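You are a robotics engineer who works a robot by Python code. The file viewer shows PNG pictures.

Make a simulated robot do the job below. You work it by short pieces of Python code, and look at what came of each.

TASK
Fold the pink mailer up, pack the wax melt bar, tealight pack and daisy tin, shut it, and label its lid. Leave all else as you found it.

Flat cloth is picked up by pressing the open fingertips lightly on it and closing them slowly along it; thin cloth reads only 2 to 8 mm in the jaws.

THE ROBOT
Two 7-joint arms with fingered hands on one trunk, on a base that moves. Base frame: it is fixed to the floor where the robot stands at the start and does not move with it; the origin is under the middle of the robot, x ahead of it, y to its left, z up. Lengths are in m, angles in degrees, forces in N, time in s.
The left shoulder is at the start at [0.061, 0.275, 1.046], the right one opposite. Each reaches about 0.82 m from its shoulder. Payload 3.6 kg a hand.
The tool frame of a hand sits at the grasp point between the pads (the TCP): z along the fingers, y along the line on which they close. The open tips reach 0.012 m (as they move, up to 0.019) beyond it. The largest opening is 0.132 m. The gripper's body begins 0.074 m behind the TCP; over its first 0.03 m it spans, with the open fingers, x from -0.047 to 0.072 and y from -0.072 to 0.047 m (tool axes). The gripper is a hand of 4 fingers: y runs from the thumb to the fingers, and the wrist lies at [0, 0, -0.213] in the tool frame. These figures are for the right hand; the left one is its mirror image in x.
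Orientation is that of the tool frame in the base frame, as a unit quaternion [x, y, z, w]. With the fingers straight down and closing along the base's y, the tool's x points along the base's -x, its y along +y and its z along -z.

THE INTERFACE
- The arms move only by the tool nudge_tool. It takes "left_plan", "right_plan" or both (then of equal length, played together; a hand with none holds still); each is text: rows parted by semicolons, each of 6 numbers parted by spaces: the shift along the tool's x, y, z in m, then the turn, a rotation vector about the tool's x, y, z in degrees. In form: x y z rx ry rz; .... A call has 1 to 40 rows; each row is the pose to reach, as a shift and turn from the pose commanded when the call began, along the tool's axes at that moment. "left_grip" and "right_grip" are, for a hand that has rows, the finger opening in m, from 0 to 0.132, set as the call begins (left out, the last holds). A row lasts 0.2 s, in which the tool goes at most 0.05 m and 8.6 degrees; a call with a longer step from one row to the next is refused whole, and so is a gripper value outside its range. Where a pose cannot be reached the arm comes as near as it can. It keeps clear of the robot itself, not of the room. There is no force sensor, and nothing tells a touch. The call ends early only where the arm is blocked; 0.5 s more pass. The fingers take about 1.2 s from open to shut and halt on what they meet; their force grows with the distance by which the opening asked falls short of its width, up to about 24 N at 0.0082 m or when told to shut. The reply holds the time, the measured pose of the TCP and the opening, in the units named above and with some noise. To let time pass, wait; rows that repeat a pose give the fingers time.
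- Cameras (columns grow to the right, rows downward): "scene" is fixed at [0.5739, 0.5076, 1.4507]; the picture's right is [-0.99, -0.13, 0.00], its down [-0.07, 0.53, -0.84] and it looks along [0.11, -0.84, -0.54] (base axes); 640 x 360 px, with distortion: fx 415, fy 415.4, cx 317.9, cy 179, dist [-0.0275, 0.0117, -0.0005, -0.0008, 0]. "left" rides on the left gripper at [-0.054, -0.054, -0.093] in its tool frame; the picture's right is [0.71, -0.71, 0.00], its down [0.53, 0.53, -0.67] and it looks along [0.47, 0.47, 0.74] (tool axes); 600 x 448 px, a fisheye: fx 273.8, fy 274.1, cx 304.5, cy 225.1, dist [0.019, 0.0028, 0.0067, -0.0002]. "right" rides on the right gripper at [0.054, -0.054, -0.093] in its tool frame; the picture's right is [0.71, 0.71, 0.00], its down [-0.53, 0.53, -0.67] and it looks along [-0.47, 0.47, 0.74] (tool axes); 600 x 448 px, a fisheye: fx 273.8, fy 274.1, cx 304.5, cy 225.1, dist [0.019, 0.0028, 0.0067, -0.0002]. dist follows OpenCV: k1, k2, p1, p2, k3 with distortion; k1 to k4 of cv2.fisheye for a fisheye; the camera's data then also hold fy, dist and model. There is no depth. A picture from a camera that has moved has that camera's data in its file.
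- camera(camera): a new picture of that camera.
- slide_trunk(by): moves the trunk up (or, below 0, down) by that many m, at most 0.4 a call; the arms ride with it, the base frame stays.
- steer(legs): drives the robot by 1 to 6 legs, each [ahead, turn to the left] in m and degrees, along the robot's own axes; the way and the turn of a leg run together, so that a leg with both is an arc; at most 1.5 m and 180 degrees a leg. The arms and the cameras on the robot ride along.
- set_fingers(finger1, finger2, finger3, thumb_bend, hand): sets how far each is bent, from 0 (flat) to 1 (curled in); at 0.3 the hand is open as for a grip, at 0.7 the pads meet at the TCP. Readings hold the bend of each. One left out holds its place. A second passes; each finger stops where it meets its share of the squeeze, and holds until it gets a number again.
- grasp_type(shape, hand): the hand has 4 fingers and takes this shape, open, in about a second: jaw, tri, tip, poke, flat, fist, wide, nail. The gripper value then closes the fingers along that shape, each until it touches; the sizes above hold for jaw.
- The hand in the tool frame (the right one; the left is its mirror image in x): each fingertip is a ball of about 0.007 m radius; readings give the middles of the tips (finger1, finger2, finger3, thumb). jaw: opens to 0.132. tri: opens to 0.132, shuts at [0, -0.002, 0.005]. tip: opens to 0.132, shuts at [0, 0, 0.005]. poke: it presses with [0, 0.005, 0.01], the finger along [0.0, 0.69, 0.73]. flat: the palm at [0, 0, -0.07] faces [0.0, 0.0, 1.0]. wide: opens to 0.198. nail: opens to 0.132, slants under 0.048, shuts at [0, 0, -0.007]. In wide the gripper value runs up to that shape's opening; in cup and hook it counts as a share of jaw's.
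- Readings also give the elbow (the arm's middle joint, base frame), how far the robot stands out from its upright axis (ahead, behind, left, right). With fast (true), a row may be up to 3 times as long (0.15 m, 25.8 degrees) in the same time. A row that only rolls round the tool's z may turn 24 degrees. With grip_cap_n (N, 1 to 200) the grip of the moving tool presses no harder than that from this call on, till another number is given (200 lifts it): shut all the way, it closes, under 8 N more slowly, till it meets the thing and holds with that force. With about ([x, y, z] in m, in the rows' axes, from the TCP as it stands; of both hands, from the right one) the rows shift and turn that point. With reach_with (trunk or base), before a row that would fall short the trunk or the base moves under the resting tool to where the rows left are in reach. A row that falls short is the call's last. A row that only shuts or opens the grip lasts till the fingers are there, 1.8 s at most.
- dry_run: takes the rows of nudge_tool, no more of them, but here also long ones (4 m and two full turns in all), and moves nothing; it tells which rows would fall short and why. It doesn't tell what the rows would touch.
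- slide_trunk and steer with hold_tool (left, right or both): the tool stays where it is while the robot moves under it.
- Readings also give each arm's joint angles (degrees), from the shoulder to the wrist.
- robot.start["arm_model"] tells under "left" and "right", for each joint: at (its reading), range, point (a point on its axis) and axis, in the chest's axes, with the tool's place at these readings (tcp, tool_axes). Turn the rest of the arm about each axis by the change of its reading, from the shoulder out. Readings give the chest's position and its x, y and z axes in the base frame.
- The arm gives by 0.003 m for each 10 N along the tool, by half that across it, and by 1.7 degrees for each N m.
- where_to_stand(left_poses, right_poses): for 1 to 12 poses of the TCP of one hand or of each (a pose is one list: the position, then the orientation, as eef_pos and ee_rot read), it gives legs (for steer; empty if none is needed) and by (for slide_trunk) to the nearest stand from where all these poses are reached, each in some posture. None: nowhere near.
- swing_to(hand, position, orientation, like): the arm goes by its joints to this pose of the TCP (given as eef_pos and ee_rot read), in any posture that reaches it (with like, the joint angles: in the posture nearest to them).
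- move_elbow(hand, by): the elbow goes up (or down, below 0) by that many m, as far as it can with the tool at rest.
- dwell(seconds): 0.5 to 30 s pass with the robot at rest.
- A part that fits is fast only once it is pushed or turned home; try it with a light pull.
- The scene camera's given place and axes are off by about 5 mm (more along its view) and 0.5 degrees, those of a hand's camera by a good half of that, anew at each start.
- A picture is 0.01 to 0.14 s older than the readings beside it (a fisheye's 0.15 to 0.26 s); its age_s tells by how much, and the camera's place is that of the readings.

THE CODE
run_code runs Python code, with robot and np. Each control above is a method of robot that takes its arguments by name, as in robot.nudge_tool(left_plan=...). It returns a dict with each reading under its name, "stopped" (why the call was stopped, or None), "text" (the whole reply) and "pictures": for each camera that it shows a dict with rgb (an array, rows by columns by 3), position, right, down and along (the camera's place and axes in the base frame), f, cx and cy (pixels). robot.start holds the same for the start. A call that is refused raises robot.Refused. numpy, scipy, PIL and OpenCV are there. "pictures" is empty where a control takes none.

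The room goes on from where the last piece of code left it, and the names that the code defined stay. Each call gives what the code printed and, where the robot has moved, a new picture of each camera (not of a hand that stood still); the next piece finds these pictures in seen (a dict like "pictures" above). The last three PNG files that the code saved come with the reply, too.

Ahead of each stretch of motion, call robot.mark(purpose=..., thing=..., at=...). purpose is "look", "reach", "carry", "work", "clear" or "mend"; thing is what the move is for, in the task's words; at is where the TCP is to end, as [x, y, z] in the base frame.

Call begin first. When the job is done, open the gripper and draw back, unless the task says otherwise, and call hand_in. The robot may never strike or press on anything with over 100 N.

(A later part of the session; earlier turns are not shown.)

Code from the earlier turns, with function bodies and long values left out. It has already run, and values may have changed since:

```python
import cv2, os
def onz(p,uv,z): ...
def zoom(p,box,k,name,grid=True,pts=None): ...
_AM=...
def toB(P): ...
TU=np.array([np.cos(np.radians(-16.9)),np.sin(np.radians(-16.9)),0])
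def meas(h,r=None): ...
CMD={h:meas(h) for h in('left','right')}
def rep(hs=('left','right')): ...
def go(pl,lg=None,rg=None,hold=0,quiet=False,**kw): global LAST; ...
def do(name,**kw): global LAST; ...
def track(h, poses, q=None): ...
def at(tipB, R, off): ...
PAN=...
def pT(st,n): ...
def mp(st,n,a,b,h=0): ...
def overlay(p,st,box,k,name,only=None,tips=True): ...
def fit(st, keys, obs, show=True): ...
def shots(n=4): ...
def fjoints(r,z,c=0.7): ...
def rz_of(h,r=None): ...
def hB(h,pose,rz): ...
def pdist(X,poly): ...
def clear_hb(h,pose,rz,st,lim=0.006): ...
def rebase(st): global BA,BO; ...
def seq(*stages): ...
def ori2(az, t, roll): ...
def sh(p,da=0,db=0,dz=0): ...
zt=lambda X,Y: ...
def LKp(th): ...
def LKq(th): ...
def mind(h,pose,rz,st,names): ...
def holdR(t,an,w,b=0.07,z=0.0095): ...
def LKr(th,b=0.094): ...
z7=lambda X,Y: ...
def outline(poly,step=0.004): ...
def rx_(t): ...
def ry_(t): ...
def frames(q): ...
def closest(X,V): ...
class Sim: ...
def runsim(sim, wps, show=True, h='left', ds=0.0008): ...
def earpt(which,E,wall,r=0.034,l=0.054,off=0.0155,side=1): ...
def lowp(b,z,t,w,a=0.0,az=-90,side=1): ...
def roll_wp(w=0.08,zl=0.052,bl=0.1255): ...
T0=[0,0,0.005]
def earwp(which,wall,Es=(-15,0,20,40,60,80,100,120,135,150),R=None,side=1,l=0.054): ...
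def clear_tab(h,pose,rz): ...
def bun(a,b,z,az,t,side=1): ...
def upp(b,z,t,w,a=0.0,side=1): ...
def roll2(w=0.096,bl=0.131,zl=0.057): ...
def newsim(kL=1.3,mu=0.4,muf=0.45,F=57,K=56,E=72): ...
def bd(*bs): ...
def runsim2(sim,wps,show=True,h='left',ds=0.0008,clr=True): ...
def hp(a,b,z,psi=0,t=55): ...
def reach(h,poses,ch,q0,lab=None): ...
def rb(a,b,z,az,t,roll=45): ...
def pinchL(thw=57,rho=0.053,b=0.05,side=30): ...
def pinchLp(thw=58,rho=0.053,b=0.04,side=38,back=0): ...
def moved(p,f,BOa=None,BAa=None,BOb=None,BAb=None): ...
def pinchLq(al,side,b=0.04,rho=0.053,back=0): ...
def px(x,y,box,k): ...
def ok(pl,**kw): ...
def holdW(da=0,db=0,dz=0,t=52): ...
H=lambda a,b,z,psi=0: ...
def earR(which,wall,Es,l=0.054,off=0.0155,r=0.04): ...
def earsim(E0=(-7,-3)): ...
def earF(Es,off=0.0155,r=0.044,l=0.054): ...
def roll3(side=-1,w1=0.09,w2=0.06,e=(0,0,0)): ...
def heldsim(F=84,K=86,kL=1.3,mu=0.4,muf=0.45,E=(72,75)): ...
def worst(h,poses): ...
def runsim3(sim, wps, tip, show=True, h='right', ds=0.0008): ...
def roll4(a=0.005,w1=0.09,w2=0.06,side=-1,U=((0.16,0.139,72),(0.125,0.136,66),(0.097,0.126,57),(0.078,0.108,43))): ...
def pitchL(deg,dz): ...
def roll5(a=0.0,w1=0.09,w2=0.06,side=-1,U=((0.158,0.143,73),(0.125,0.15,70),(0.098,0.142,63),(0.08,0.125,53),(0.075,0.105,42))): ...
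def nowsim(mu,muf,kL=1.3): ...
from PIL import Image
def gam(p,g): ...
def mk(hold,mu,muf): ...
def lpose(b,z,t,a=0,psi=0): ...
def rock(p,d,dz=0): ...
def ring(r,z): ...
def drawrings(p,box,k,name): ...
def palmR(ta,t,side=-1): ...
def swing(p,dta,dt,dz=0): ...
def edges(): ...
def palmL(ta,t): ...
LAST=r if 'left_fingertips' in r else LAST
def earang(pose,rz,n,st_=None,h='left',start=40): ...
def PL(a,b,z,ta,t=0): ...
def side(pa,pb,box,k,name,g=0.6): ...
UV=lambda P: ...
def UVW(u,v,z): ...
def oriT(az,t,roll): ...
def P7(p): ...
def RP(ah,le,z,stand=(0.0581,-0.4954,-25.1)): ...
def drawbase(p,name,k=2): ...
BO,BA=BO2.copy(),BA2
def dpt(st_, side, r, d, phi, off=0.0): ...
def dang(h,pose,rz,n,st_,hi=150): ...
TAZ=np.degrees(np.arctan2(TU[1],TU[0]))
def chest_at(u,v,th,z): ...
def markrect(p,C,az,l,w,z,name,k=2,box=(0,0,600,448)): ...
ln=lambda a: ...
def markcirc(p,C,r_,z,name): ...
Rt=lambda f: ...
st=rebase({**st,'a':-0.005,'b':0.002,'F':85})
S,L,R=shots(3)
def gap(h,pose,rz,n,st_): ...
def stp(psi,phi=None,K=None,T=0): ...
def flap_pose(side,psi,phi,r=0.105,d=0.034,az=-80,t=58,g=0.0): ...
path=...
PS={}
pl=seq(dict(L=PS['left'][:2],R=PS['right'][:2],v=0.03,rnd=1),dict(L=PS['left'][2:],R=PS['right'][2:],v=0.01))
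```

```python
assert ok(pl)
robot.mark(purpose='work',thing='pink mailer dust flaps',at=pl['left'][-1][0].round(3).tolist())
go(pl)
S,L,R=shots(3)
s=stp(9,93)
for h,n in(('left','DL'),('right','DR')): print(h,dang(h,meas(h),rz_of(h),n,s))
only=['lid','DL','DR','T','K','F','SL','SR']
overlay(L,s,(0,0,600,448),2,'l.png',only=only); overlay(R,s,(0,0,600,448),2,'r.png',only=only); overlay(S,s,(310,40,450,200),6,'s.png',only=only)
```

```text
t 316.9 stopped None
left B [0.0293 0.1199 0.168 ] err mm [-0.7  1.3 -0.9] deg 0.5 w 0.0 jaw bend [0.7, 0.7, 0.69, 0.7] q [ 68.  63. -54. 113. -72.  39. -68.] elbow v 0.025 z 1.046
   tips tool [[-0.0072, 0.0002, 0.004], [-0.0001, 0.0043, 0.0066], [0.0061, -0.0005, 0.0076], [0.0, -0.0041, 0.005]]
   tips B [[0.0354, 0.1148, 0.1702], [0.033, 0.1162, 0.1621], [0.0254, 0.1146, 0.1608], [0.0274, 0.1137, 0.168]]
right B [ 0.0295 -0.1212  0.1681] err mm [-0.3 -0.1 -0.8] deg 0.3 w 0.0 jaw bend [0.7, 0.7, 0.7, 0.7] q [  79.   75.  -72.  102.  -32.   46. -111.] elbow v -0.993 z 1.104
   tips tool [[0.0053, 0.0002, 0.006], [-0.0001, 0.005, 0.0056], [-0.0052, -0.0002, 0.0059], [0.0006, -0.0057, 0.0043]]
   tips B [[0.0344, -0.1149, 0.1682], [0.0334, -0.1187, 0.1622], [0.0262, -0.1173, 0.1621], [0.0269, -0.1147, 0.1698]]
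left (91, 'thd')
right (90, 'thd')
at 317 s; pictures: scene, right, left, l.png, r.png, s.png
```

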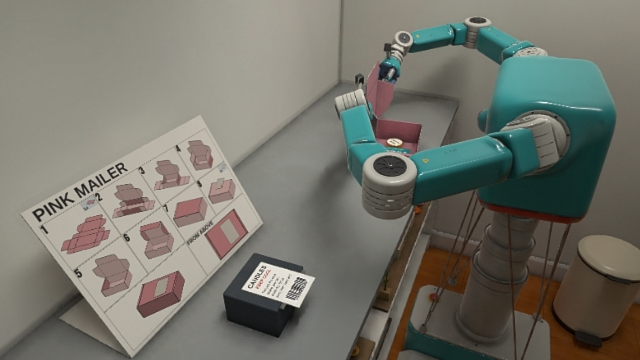

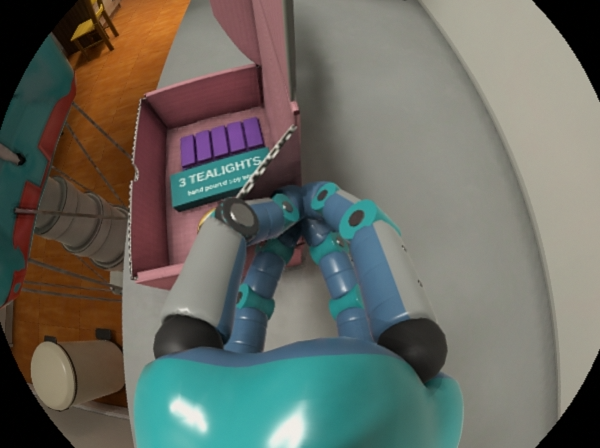

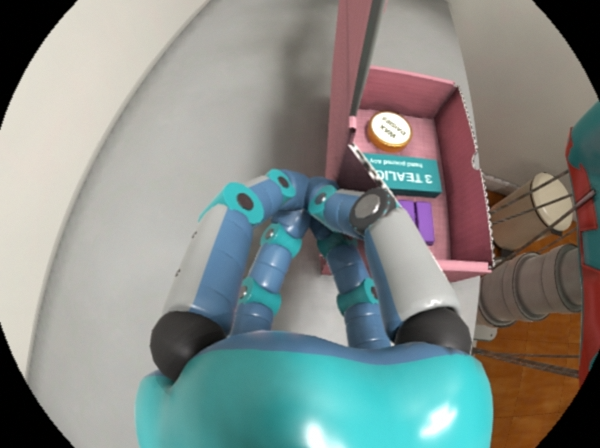

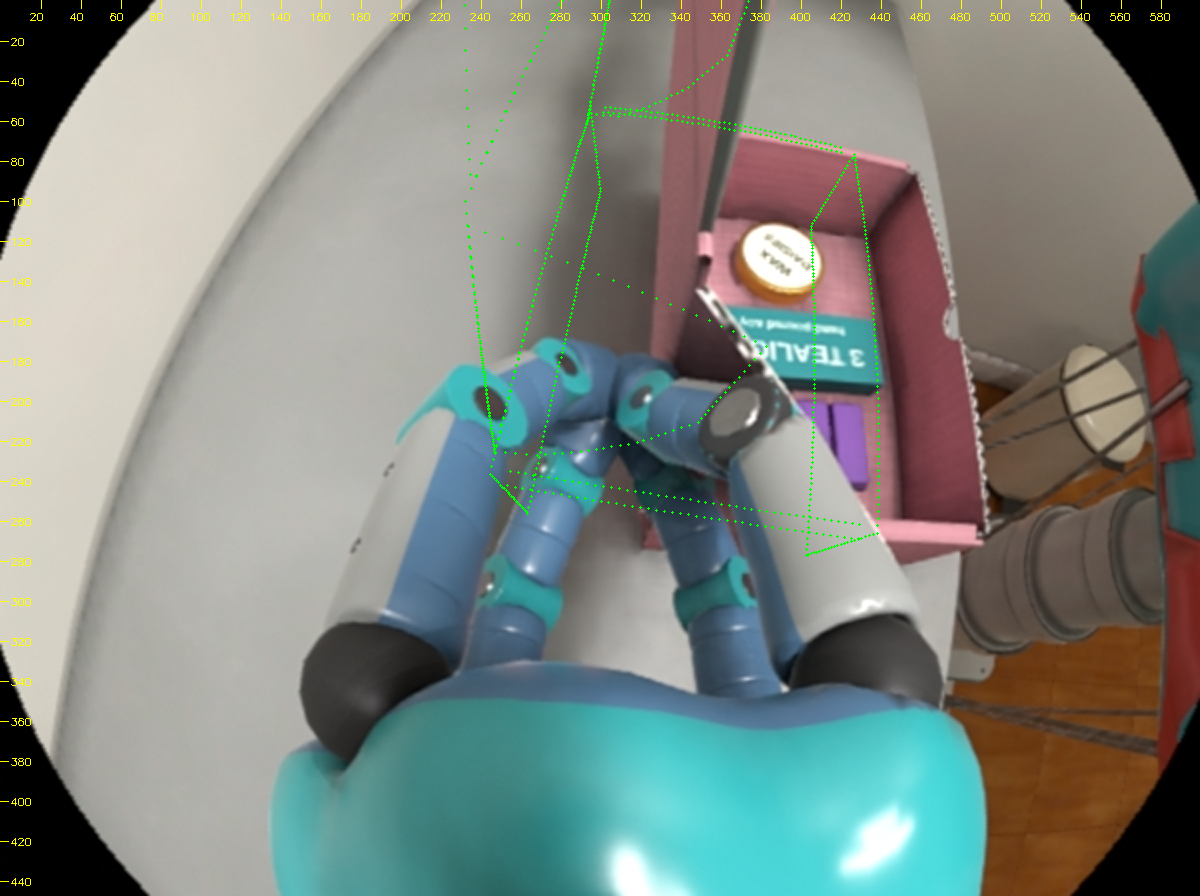

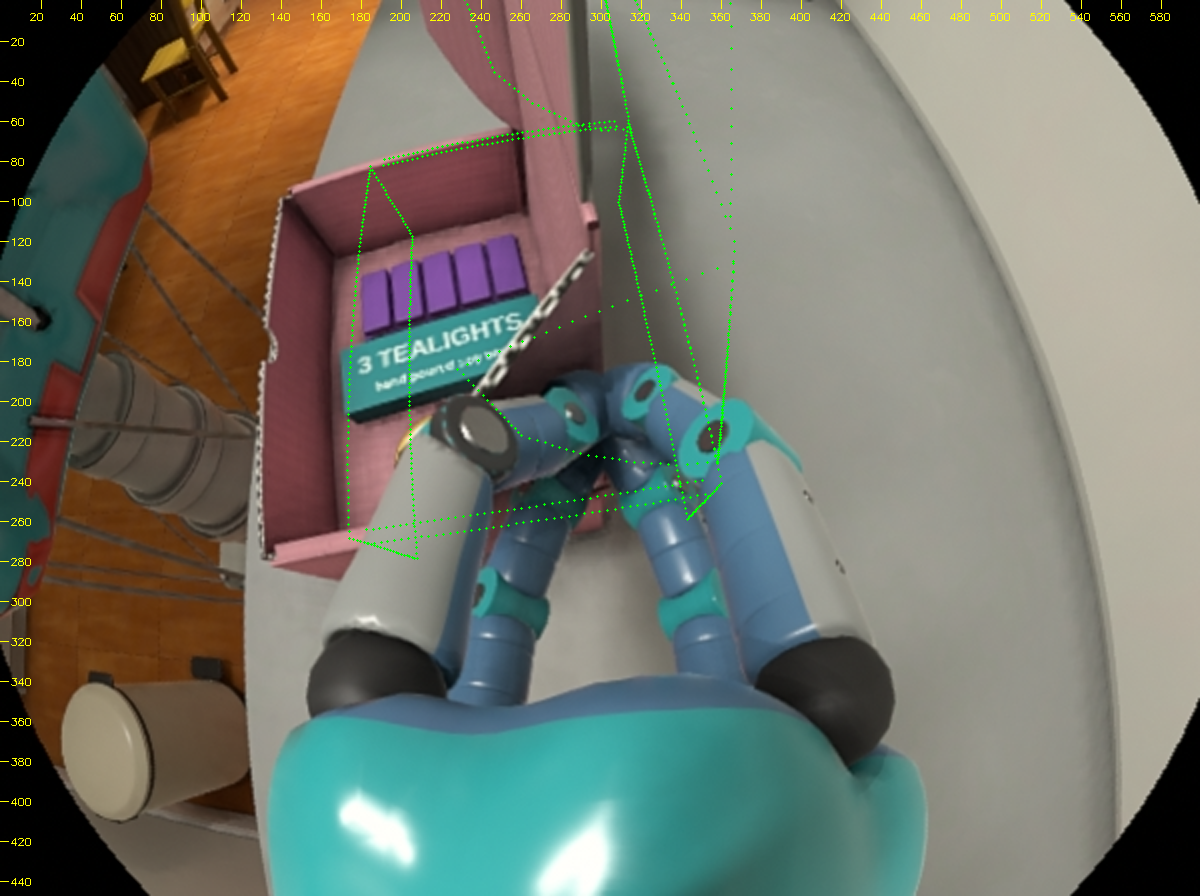

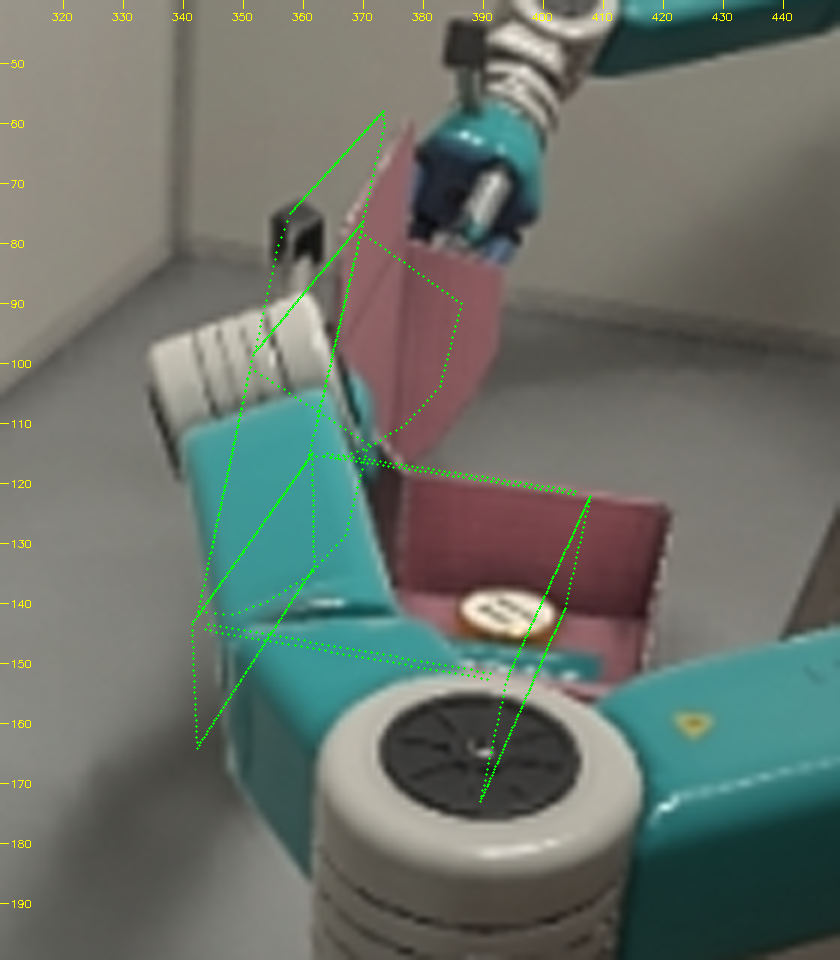

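```python
S,L,R=shots(5)
zoom(L,(300,0,520,300),4,'l.png'); zoom(R,(110,0,330,300),4,'r.png'); zoom(S,(340,40,450,180),7,'s.png')
```

```text
at 317 s; pictures: l.png, r.png, s.png
```

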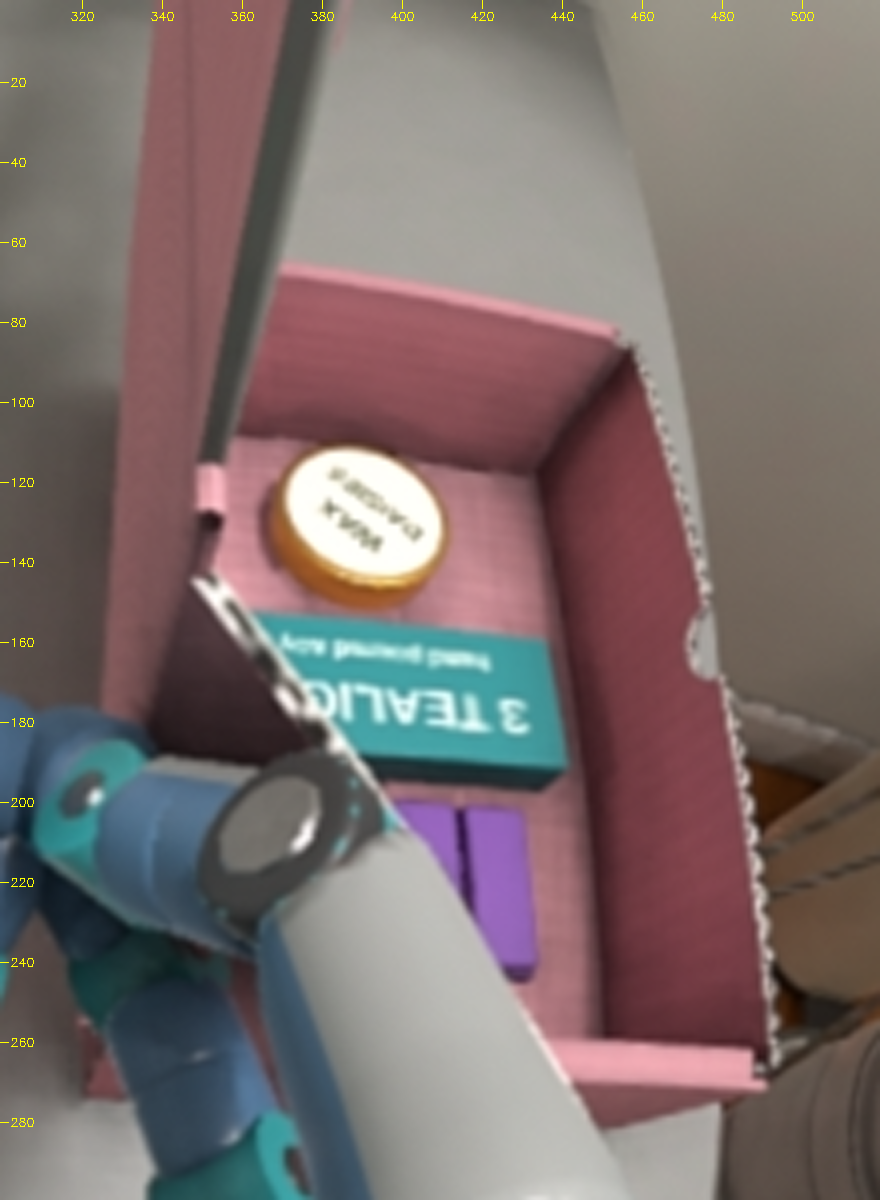

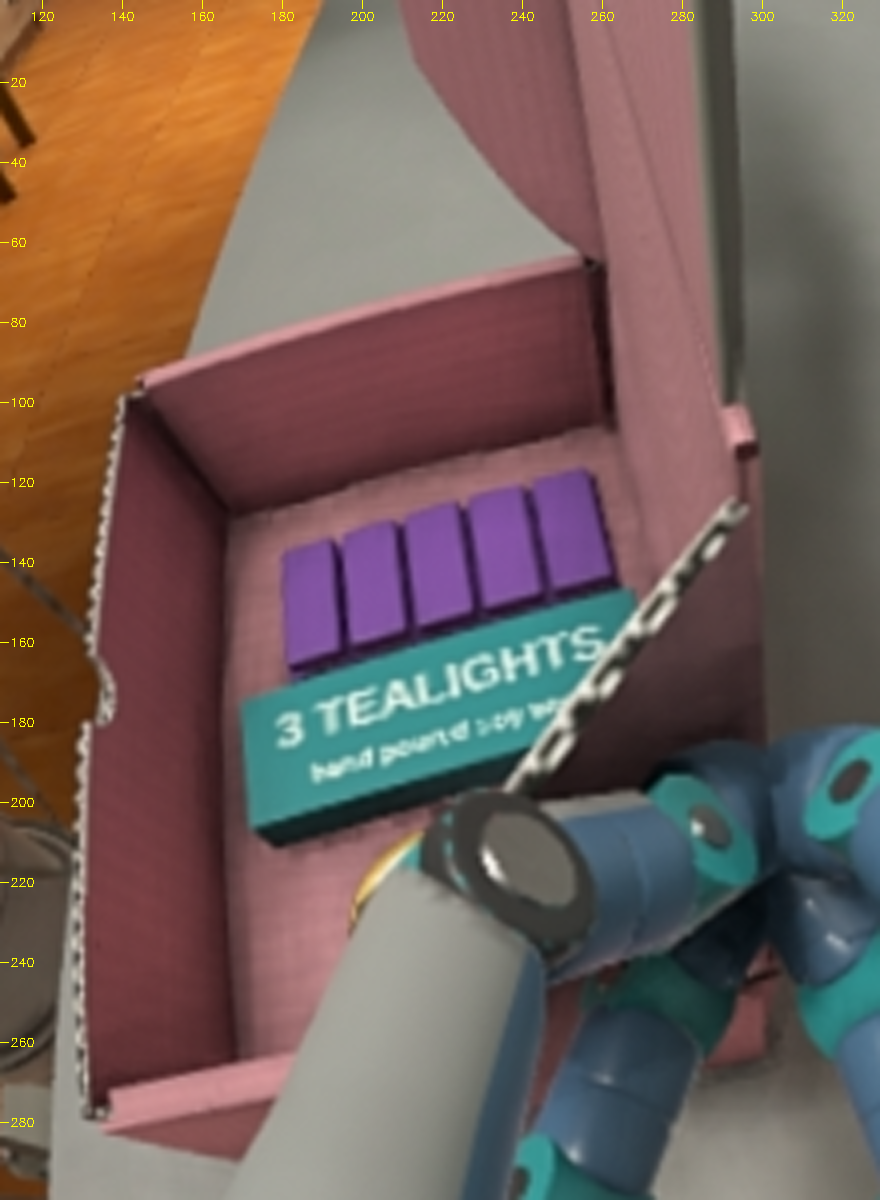

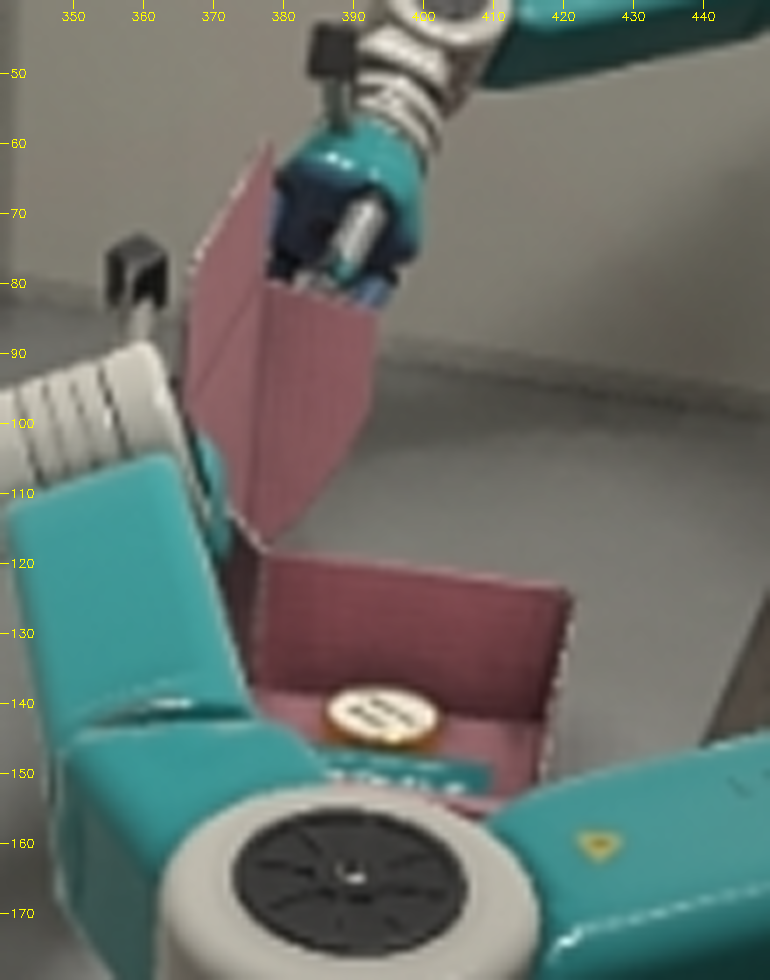

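```python
obs=[(L,'F',-0.1453,-0.1128,(457.5,86)),(L,'F',-0.1453,0.1128,(492.5,266.5)),(L,'base',0.0742,0.1128,(321,274)),(L,'lid',0.283,0.104,(348.5,144)),(L,'DL',(0.283,0.104),(0.2613,0.167),(398,206)),
(R,'F',-0.1453,0.1128,(140.5,99)),(R,'F',-0.1453,-0.1128,(131,277)),(R,'lid',0.283,-0.104,(294.5,126)),(R,'DR',(0.283,-0.104),(0.2613,-0.167),(238,197)),(R,'lid',0.1453,0.104,(260,65)),
(S,'DR',0.2613,-0.167,(393.5,84)),(S,'DR',0.212,-0.167,(393,97)),(S,'F',-0.1453,-0.1128,(421,124.5)),(S,'lid',0.2895,-0.104,(377.5,79))]
s=fit({**stp(0,85),'a':-0.05},['a','b','yaw','lid','DL','DR','K','F'],obs)
overlay(L,s,(0,0,600,448),2,'l.png',only=only); overlay(R,s,(0,0,600,448),2,'r.png',only=only); overlay(S,s,(310,40,450,200),6,'s.png',only=only)
for h,n in(('left','DL'),('right','DR')): print(h,dang(h,meas(h),rz_of(h),n,s),gap(h,meas(h),rz_of(h),n,s), clear_hb(h,meas(h),rz_of(h),s))
```

```text
{'a': -0.0545, 'b': 0.0018, 'yaw': 3.9, 'lid': 1.3, 'DL': 44.8, 'DR': 50.9, 'K': 87.6, 'F': 86.6} res [2.2 3.3 2.1 4.7 0.  2.5 1.3 6.1 0.1 3.6 0.8 0.8 0.9 1.7]
left (151, 'thd') (np.float64(-0.0030203130691222844), 'thm', array([ 0.25583403,  0.11110108, -0.00772969])) ['lid-f3d -0', 'lid-thd -1', 'DL-f3d -0', 'DL-thm -2']
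right (59, 'thm') (np.float64(-0.003477861583287672), 'thm', array([ 0.25707173, -0.13235554, -0.00727214])) ['DR-f1d 6', 'DR-f3d 2', 'DR-thm -3']
at 317 s; pictures: l.png, r.png, s.png
```

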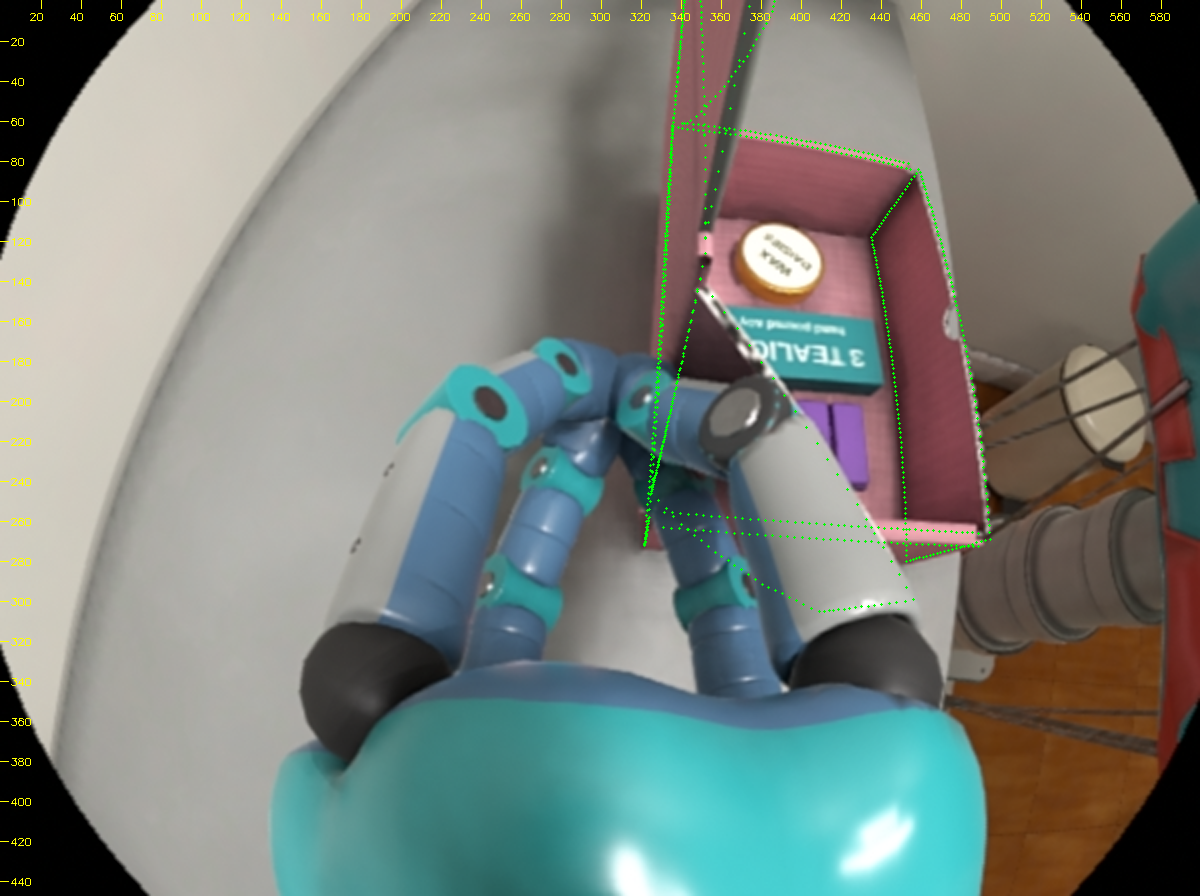

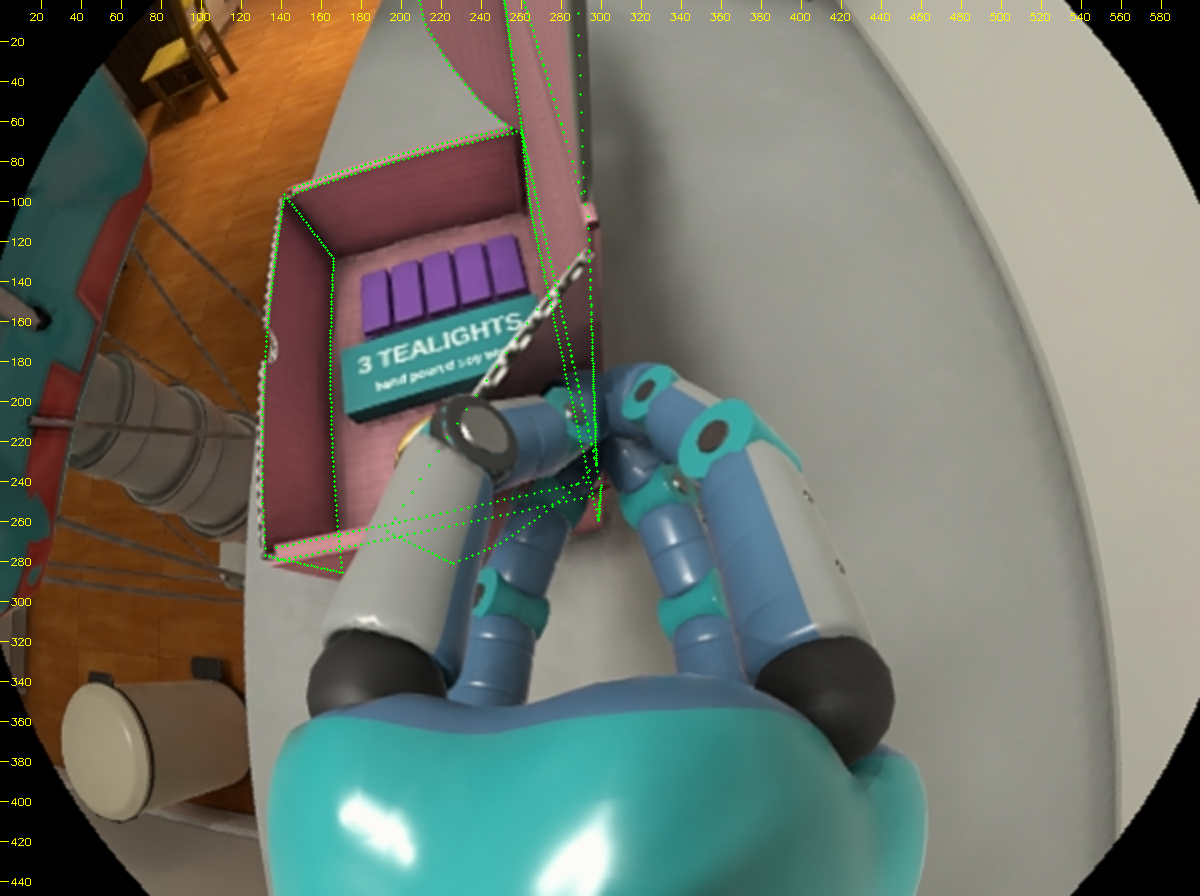

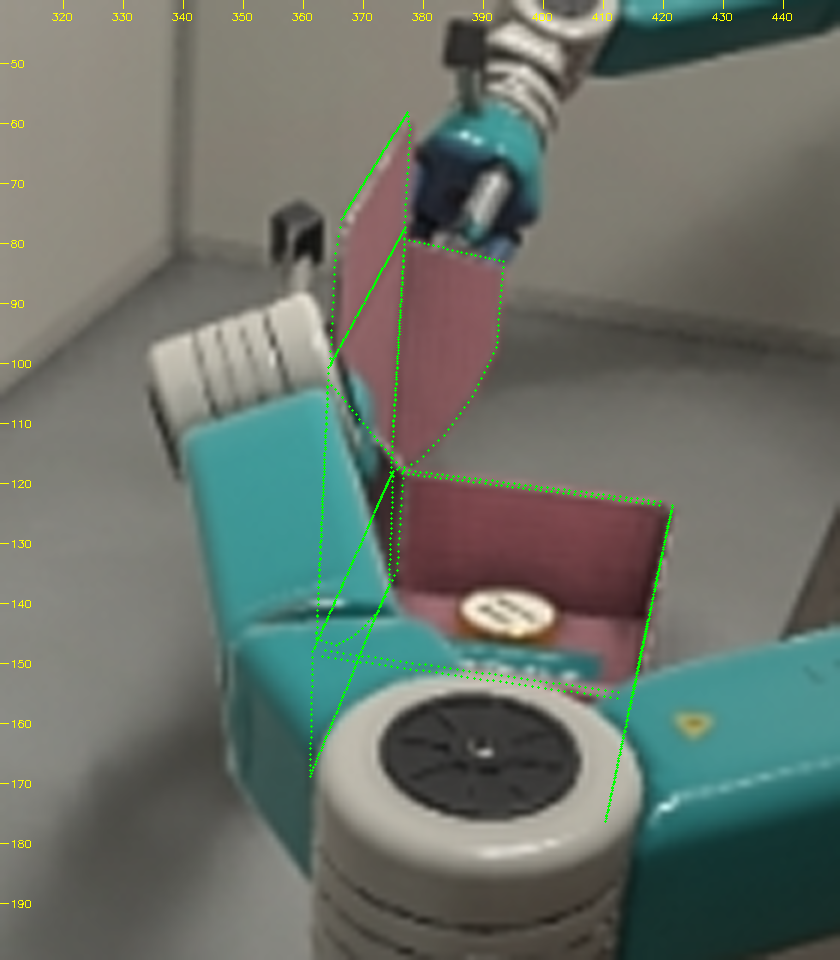

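```python
st=rebase(s); print(st,UV(BO),np.degrees(BA)-TAZ)
print(np.round(fjoints(0.005,0.005,0.7),4))
def contact(h,pose,rz,n,st_):
    A,ra,na=hB(h,pose,rz); R_,t=pT(st_,n); X=(A-t)@R_; poly=np.array(PAN[n][3]); d=pdist(X,poly)-ra-0.00075; i=d.argmin()
    e=1e-5; g=np.array([(pdist(X[i:i+1]+e*np.eye(3)[k],poly)-pdist(X[i:i+1]-e*np.eye(3)[k],poly))[0]/(2*e) for k in range(3)])
    return d[i],str(na[i]),(round(X[i,0]-0.1453,3),round(abs(X[i,1])-0.104,3)),-(R_@g)
rep()
```

```text
{'F': np.float64(86.60390271221021), 'K': np.float64(87.60734369659778), 'lid': np.float64(1.310635778914795), 'FL': 90, 'FR': 90, 'KL': 90, 'KR': 90, 'OR': 90, 'SR': 85, 'IR': 94, 'DR': np.float64(50.86981261099669), 'DL': np.float64(44.78216832325427), 'OL': 90, 'SL': 88, 'IL': 92, 'T': 0} [[ 0.6595 -0.516   0.801 ]] 7.239188483800989
[[ 0.037  -0.082 ]
 [ 0.0306 -0.0364]
 [ 0.0177 -0.0105]
 [ 0.005   0.005 ]]
t 316.9 stopped None
left B [0.0915 0.1122 0.168 ] err mm [-0.6  1.3 -0.9] deg 0.5 w 0.0 jaw bend [0.7, 0.7, 0.69, 0.7] q [ 68.  63. -54. 113. -72.  39. -68.] elbow v 0.025 z 1.046
   tips tool [[-0.0072, 0.0002, 0.004], [-0.0001, 0.0043, 0.0066], [0.0061, -0.0005, 0.0076], [0.0, -0.0041, 0.005]]
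   tips B [[0.0973, 0.1067, 0.1702], [0.095, 0.1082, 0.1621], [0.0873, 0.1072, 0.1608], [0.0892, 0.1061, 0.168]]
right B [ 0.0755 -0.1283  0.1681] err mm [-0.3 -0.  -0.8] deg 0.3 w 0.0 jaw bend [0.7, 0.7, 0.7, 0.7] q [  79.   75.  -72.  102.  -32.   46. -111.] elbow v -0.993 z 1.104
   tips tool [[0.0053, 0.0002, 0.006], [-0.0001, 0.005, 0.0056], [-0.0052, -0.0002, 0.0059], [0.0006, -0.0057, 0.0043]]
   tips B [[0.0808, -0.1224, 0.1682], [0.0795, -0.1261, 0.1622], [0.0725, -0.1242, 0.1621], [0.0733, -0.1217, 0.1698]]
at 317 s; pictures: none, as the robot has not moved
```

```python
def pad_pose(side,psi,phi,az,t,r=0.100,d=0.035,g=0.0,droll=0):
    h='left' if side==1 else 'right'; n='DL' if side==1 else 'DR'; s=stp(psi,phi)
    P=dpt(s,side,r,d,90,0); b=0.20
    mk=lambda b:at((P[0],side*b,P[2]),ori2(side*az,t,side*(az+135+droll)),T0)
    for _ in range(25):
        x=contact(h,mk(b),rz_of(h),n,s)
        b-=x[0]-g
        if abs(x[0]-g)<5e-5: break
    return mk(b),b,x,s
for az,t in((-35,60),(-42,60),(-50,60),(-42,70),(-42,50)):
    print('az',az,'t',t)
    for phi in(44,50,56,62,70,80,93):
        po,b,x,s=pad_pose(1,-2,phi,az,t); print('  ',phi,round(b,4),x[1],np.round(x[2],3),x[3].round(2))
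```

```text
az -35 t 60
   44 0.1636 thd [0.114 0.071] [ 0.25 -0.97 -0.01]
   50 0.16 thm [0.117 0.07 ] [ 0.1  -0.98 -0.16]
   56 0.1543 thm [0.117 0.066] [-0.31 -0.94 -0.14]
   62 0.1471 thm [0.117 0.061] [-0.45 -0.89 -0.05]
   70 0.1383 thm [0.117 0.056] [-0.34 -0.94  0.01]
   80 0.1286 thm [0.117 0.051] [-0.17 -0.98  0.01]
   93 0.1173 thm [0.117 0.048] [ 0.05 -1.   -0.  ]
az -42 t 60
   44 0.1626 thd [0.11  0.069] [-0.05 -1.    0.  ]
   50 0.1583 thm [0.117 0.07 ] [ 0.15 -0.98 -0.15]
   56 0.1529 thm [0.117 0.066] [-0.26 -0.96 -0.14]
   62 0.1458 thm [0.117 0.061] [-0.45 -0.89 -0.07]
   70 0.1368 thm [0.117 0.056] [-0.34 -0.94  0.01]
   80 0.1271 thm [0.117 0.052] [-0.17 -0.98  0.01]
   93 0.1157 thm [0.117 0.049] [ 0.05 -1.   -0.  ]
az -50 t 60
   44 0.1615 thd [0.11 0.07] [-0.01 -1.    0.  ]
   50 0.1563 thd [0.114 0.068] [-0.15 -0.99  0.01]
   56 0.151 thm [0.117 0.066] [-0.22 -0.96 -0.14]
   62 0.144 thm [0.117 0.062] [-0.44 -0.89 -0.08]
   70 0.135 thm [0.117 0.057] [-0.34 -0.94  0.01]
   80 0.1252 thm [0.117 0.052] [-0.17 -0.98  0.01]
   93 0.1153 thd [0.102 0.036] [ 0.05 -1.   -0.  ]
az -42 t 70
   44 0.1614 thd [0.109 0.07 ] [ 0.08 -1.   -0.  ]
   50 0.1563 thd [0.112 0.069] [-0. -1.  0.]
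   56 0.1513 thm [0.116 0.068] [-0.03 -1.    0.  ]
   62 0.1449 thm [0.116 0.064] [-0.39 -0.92  0.01]
   70 0.1356 thm [0.116 0.059] [-0.34 -0.94  0.01]
   80 0.1255 thm [0.116 0.054] [-0.17 -0.98  0.01]
   93 0.1162 f3d [0.095 0.037] [ 0.05 -1.   -0.  ]
az -42 t 50
   44 0.1643 thd [0.115 0.07 ] [ 0.1  -0.99 -0.  ]
   50 0.1603 thm [0.119 0.068] [-0.09 -0.96 -0.26]
   56 0.1538 thm [0.119 0.063] [-0.47 -0.85 -0.24]
   62 0.1467 thm [0.119 0.059] [-0.44 -0.89 -0.09]
   70 0.1381 thm [0.119 0.054] [-0.34 -0.94  0.01]
   80 0.1288 thm [0.119 0.049] [-0.17 -0.98  0.01]
   93 0.118 thm [0.119 0.046] [ 0.05 -1.   -0.  ]
at 317 s; pictures: none, as the robot has not moved
```

```python
def worst2(h,poses,du=0):
    return worst(h,[(P+du*TU,Rm) for P,Rm in poses])
fold=[(-1,45,-42,0.012),(-1,46,-42,0),(-1,54,-42,0),(0,62,-42,0),(1,70,-46,0),(2,81,-53,0),(3,93,-62,0)]
drag=[(12,93,-62,0),(22,93,-62,0),(32,93,-62,0),(42,93,-62,0),(50,93,-62,0),(57,93,-62,0)]
PS={}
for side_,h in((1,'left'),(-1,'right')):
    ps=[]
    for psi,phi,az,g in fold+drag:
        po,b,x,s=pad_pose(side_,psi,phi,az,64,r=0.102,d=0.037,g=g); ps.append(po)
        print(h,psi,phi,toB(po[0]).round(3),x[1],np.round(x[2],3),x[3].round(2),[c for c in clear_hb(h,po,rz_of(h),s,0.008) if c[0]!='D'])
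    PS[h]=ps
    track(h,ps); print(worst2(h,ps)); print(worst2(h,ps,0.07)); track(h,[(P+0.07*TU,Rm) for P,Rm in ps])
    print('wrist uv',[UV(P-0.213*Rm[:,2])[0].round(3).tolist() for P,Rm in (ps[0],ps[-1])])
    print(ok({h:[sh(CMD[h],0,side_*0.05,0)]+ps}))
```

```text
left -1 45 [0.039 0.177 0.178] f3d [0.097 0.075] [-0.21 -0.98  0.  ] []
left -1 46 [0.039 0.164 0.178] thd [0.112 0.07 ] [ 0.03 -1.   -0.  ] []
left -1 54 [0.039 0.157 0.178] thm [0.119 0.07 ] [ 0.14 -0.94 -0.32] []
left 0 62 [0.037 0.149 0.177] thm [0.119 0.064] [-0.34 -0.88 -0.33] []
left 1 70 [0.035 0.139 0.177] thm [0.12  0.058] [-0.27 -0.94 -0.19] []
left 2 81 [0.034 0.127 0.176] f3d [0.097 0.042] [-0.16 -0.99 -0.01] []
left 3 93 [0.033 0.119 0.175] thd [0.105 0.038] [ 0.05 -1.    0.  ] []
left 12 93 [0.018 0.119 0.167] thd [0.105 0.038] [ 0.05 -1.    0.01] []
left 22 93 [0.003 0.119 0.156] thd [0.105 0.037] [ 0.05 -1.    0.02] []
left 32 93 [-0.01   0.119  0.142] thd [0.105 0.037] [ 0.04 -1.    0.03] []
left 42 93 [-0.021  0.119  0.126] thd [0.105 0.036] [ 0.04 -1.    0.04] []
left 50 93 [-0.027  0.119  0.112] thd [0.105 0.036] [ 0.03 -1.    0.04] []
left 57 93 [-0.031  0.119  0.1  ] thd [0.105 0.035] [ 0.03 -1.    0.04] []
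left end q [  28.   45.  -36.  143. -146.   63.  -17.] max err 0.0651 8.8 elbow v min 0.006 end 0.006
[-0.488, -0.492, -0.494, -0.496, -0.495, -0.491, -0.483, -0.487, -0.49, -0.492, -0.494, -0.494, -0.494]
[-0.473, -0.478, -0.48, -0.483, -0.481, -0.475, -0.464, -0.47, -0.474, -0.478, -0.48, -0.481, -0.482]
left end q [  43.   54.  -45.  137. -141.   48.  -12.] max err 0.0 0.0 elbow v min 0.023 end 0.025
wrist uv [[0.518, -0.227, 1.072], [0.504, -0.246, 0.994]]
['left hand would fall short: row 2, 3, 4, 5, 6, 10, 11, 12, 13, 14 (row 2: joint 4 at its end (1 is at the shoulder); short by 0.013 m and 10.0 degrees; the last pose is in reach with the trunk moved by 0.05 m; with reach_with the robot looks for a place from w']
False
right -1 45 [ 0.039 -0.178  0.178] thd [0.113 0.079] [ 0.08  1.   -0.  ] []
right -1 46 [ 0.039 -0.165  0.178] thd [0.113 0.07 ] [ 0.11  0.99 -0.  ] []
right -1 54 [ 0.039 -0.158  0.178] thd [0.117 0.067] [-0.16  0.98 -0.1 ] []
right 0 62 [ 0.037 -0.15   0.177] thm [0.121 0.064] [-0.26  0.84 -0.48] []
right 1 70 [ 0.035 -0.141  0.177] thm [0.121 0.059] [-0.2   0.91 -0.35] []
right 2 81 [ 0.034 -0.128  0.176] thm [0.121 0.054] [-0.07  0.97 -0.23] []
right 3 93 [ 0.033 -0.119  0.175] thd [0.106 0.039] [0.05 1.   0.  ] []
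right 12 93 [ 0.018 -0.119  0.167] thd [0.106 0.039] [0.05 1.   0.01] []
right 22 93 [ 0.003 -0.119  0.156] thd [0.107 0.038] [0.05 1.   0.02] []
right 32 93 [-0.01  -0.119  0.142] thd [0.107 0.037] [0.04 1.   0.03] []
right 42 93 [-0.021 -0.119  0.126] thd [0.107 0.036] [0.04 1.   0.04] []
right 50 93 [-0.027 -0.119  0.112] thd [0.107 0.035] [0.03 1.   0.04] []
right 57 93 [-0.031 -0.119  0.1  ] thd [0.107 0.035] [0.03 1.   0.04] []
right end q [ 64.  90. -78. 136. -49.   9. -99.] max err 0.0 0.0 elbow v min -1.039 end -1.039
[-1.047, -1.044, -1.042, -1.04, -1.038, -1.034, -1.028, -1.033, -1.038, -1.041, -1.043, -1.044, -1.045]
[-1.028, -1.024, -1.022, -1.02, -1.017, -1.011, -1.003, -1.01, -1.016, -1.021, -1.024, -1.026, -1.026]
right end q [ 59.  81. -67. 121. -50.  19. -97.] max err 0.0 0.0 elbow v min -1.026 end -1.026
wrist uv [[0.595, -0.832, 1.072], [0.576, -0.817, 0.994]]
True
at 317 s; pictures: scene
```

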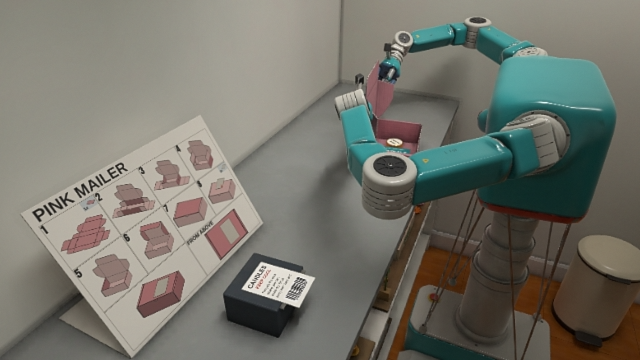

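```python
print([l for l in LAST['text'].split('\n') if 'fingertips' not in l]); print(_AM['left']['rng'].tolist(),_AM['right']['rng'].tolist())
zoom(S,(400,200,640,360),5,'s.png')
for nm,uv,z in(('bin bottom left',(555,310),0.0),('pedal',(577,340),0.02),('pedal2',(600,345),0.02),('bin bottom',(590,335),0),('bin right',(615,330),0),('base rear right',(548,320),0.15),('base rear',(549,358),0.15),('base front',(415,290),0.15)):
    print(nm,UV(onz(S,[uv],z)).round(3))
```

```text
['clock: 316.9', 'left_eef_pos: [0.5901, -0.5902, 0.969]', 'left_ee_rot: [0.36, 0.788, -0.47, 0.17]', 'left_gripper_width: 0.0', 'left_shape: jaw', 'left_bend: [0.7, 0.7, 0.69, 0.7]', 'left_joint angles: [67.9, 63.0, -53.9, 113.0, -72.0, 39.4, -68.3]', 'left_elbow: [0.5227, -0.1326, 1.0465]', 'right_eef_pos: [0.5339, -0.8246, 0.9691]', 'right_ee_rot: [0.85, 0.168, 0.275, -0.416]', 'right_gripper_width: 0.0', 'right_shape: jaw', 'right_bend: [0.7, 0.7, 0.7, 0.7]', 'right_joint angles: [78.8, 75.0, -72.5, 102.0, -31.9, 45.5, -110.8]', 'right_elbow: [0.1952, -1.0968, 1.1043]', "left joints allow a turn about the tool's z of: [100.0, -350.0]", "right joints allow a turn about the tool's z of: [330.0, -80.0]", 'trunk travel left (down, up): [-0.334, 0.342]', 'robot x, y, heading: [0.116, -0.5221, -16.9]', 'stands out: [0.53, 0.25, 0.566, 0.596]', 'chest position: [0.1291, -0.5291, 1.0577]', 'chest axes: [[0.9532, -0.2934, -0.0725], [0.2942, 0.9557, 0.0], [0.0693, -0.0213, 0.9974]]']
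[[-66.0, 170.0], [-23.0, 147.0], [-147.0, 147.0], [2.0, 144.0], [-164.0, 164.0], [-115.0, 115.0], [-172.0, 172.0]] [[-66.0, 170.0], [-23.0, 147.0], [-147.0, 147.0], [2.0, 144.0], [-164.0, 164.0], [-115.0, 115.0], [-172.0, 172.0]]
bin bottom left [[-0.062 -0.89   0.   ]]
pedal [[-0.133 -0.737  0.02 ]]
pedal2 [[-0.216 -0.748  0.02 ]]
bin bottom [[-0.192 -0.805  0.   ]]
bin right [[-0.292 -0.875  0.   ]]
base rear right [[ 0.012 -0.667  0.15 ]]
base rear [[ 0.012 -0.488  0.15 ]]
base front [[ 0.518 -0.611  0.15 ]]
at 317 s; pictures: s.png
```

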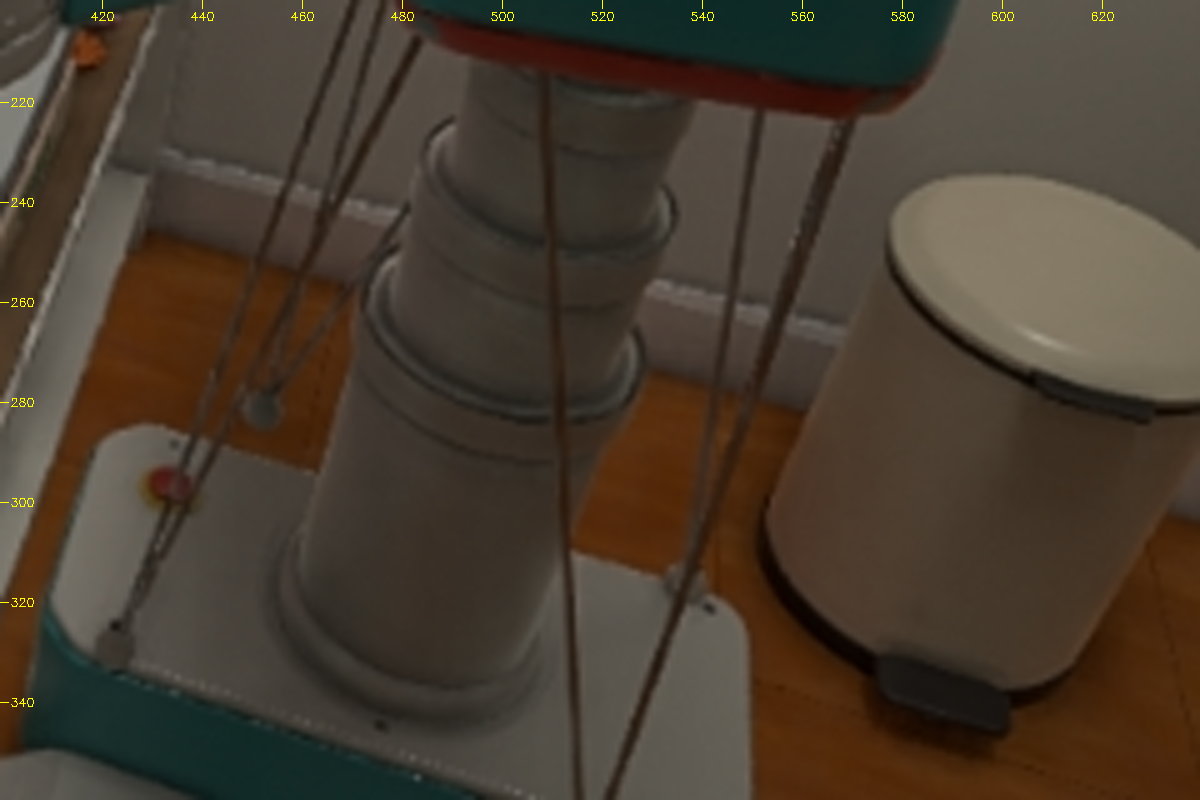

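```python
DU=0.085
def shU(ps,du=DU): return [(P+du*TU,Rm) for P,Rm in ps]
for h,sd in(('left',1),('right',-1)):
    ps=shU([sh(CMD[h],0,0,0),bun(0.07,0.17,0.175,-65,62,sd)]+PS[h]); track(h,ps); print(worst(h,ps)); print(ok({h:ps}))
# tuck, rough
def tpt(psi,phi,d,b=0.0,off=0.0): return mp(stp(psi,90,T=phi),'T',0.2895+d,b,-off)
Rp=[]
for psi,phi,d,t in((57,0,0.052,0),(58,30,0.05,10),(59,60,0.046,25),(60,90,0.04,38),(60,105,0.037,42),(72,105,0.035,42)):
    P=tpt(psi,phi,d,0,0.011); print(P.round(3)); Rp.append(at(P,ori2(35,t,-135+35),T0))
track('right',shU(Rp)); print(worst(h,shU(Rp))); print(ok({'right':shU([bun(-0.06,0.18,0.2,-50,40,-1)]+Rp)}))
Lp=[bun(0.05,0.18,0.14,-80,45),bun(0.12,0.12,0.12,-90,35),bun(0.10,0.01,0.05,-90,35)]
track('left',shU(Lp)); print(ok({'left':shU(Lp)}))
```

```text
left end q [  46.   55.  -47.  134. -140.   45.  -12.] max err 0.0 0.0 elbow v min -0.017 end 0.026
[-0.389, -0.414, -0.469, -0.474, -0.477, -0.48, -0.477, -0.471, -0.459, -0.465, -0.47, -0.474, -0.477, -0.478, -0.478]
True
right end q [ 59.  79. -65. 117. -51.  21. -97.] max err 0.0 0.0 elbow v min -1.022 end -1.022
[-0.944, -0.986, -1.022, -1.019, -1.017, -1.015, -1.012, -1.005, -0.996, -1.003, -1.01, -1.015, -1.019, -1.02, -1.021]
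True
[-0.081  0.     0.189]
[-0.095  0.     0.162]
[-0.092  0.     0.135]
[-0.077  0.     0.116]
[-0.068  0.     0.112]
[-0.073  0.     0.083]
right end q [ 105.   54. -100.  136. -137.   50.   40.] max err 0.0 0.0 elbow v min -0.884 end -0.884
[-0.807, -0.841, -0.878, -0.904, -0.911, -0.912]
True
left end q [ 84.  27. -69.  64. -77.  59. -81.] max err 0.0 0.0 elbow v min -0.159 end -0.159
True
at 317 s; pictures: scene
```

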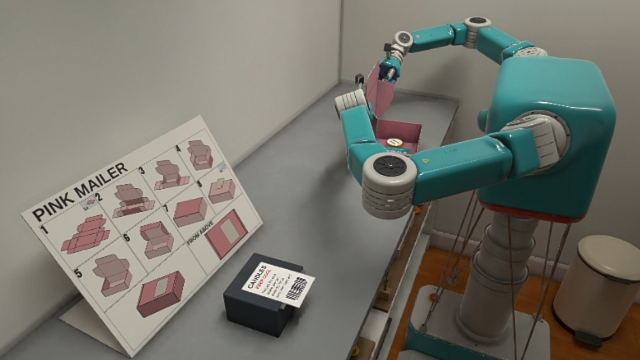

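```python
robot.mark(purpose='mend',thing='pink mailer dust flaps',at=CMD['left'][0].round(3).tolist())
r=do('steer',legs=[[-0.09,0]],hold_tool='both')
print(r['stopped'],r['robot x, y, heading'])
rep()
S,L,R=shots(3)
overlay(L,st,(0,0,600,448),2,'l.png',only=only); overlay(R,st,(0,0,600,448),2,'r.png',only=only); overlay(S,st,(310,40,450,200),6,'s.png',only=only)
```

```text
None [0.0286, -0.4991, -16.9]
t 319.7 stopped None
left B [0.0937 0.1119 0.168 ] err mm [ 1.6  1.1 -0.9] deg 0.5 w 0.0 jaw bend [0.7, 0.7, 0.69, 0.7] q [ 72.  52. -52.  89. -64.  49. -84.] elbow v -0.019 z 1.033
   tips tool [[-0.0072, 0.0002, 0.004], [-0.0001, 0.0043, 0.0066], [0.0061, -0.0005, 0.0076], [0.0, -0.0041, 0.005]]
   tips B [[0.0995, 0.1065, 0.1702], [0.0972, 0.108, 0.1621], [0.0894, 0.1069, 0.1608], [0.0914, 0.1059, 0.168]]
right B [ 0.0799 -0.1271  0.17  ] err mm [4.1 1.2 1.1] deg 0.4 w 0.0 jaw bend [0.7, 0.7, 0.7, 0.7] q [  83.   61.  -73.   75.  -30.   58. -117.] elbow v -0.940 z 1.088
   tips tool [[0.0053, 0.0002, 0.006], [-0.0001, 0.005, 0.0056], [-0.0052, -0.0002, 0.0059], [0.0006, -0.0057, 0.0043]]
   tips B [[0.0852, -0.1211, 0.1701], [0.084, -0.1248, 0.1641], [0.0769, -0.123, 0.164], [0.0777, -0.1205, 0.1717]]
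at 320 s; pictures: scene, l.png, r.png, s.png
```

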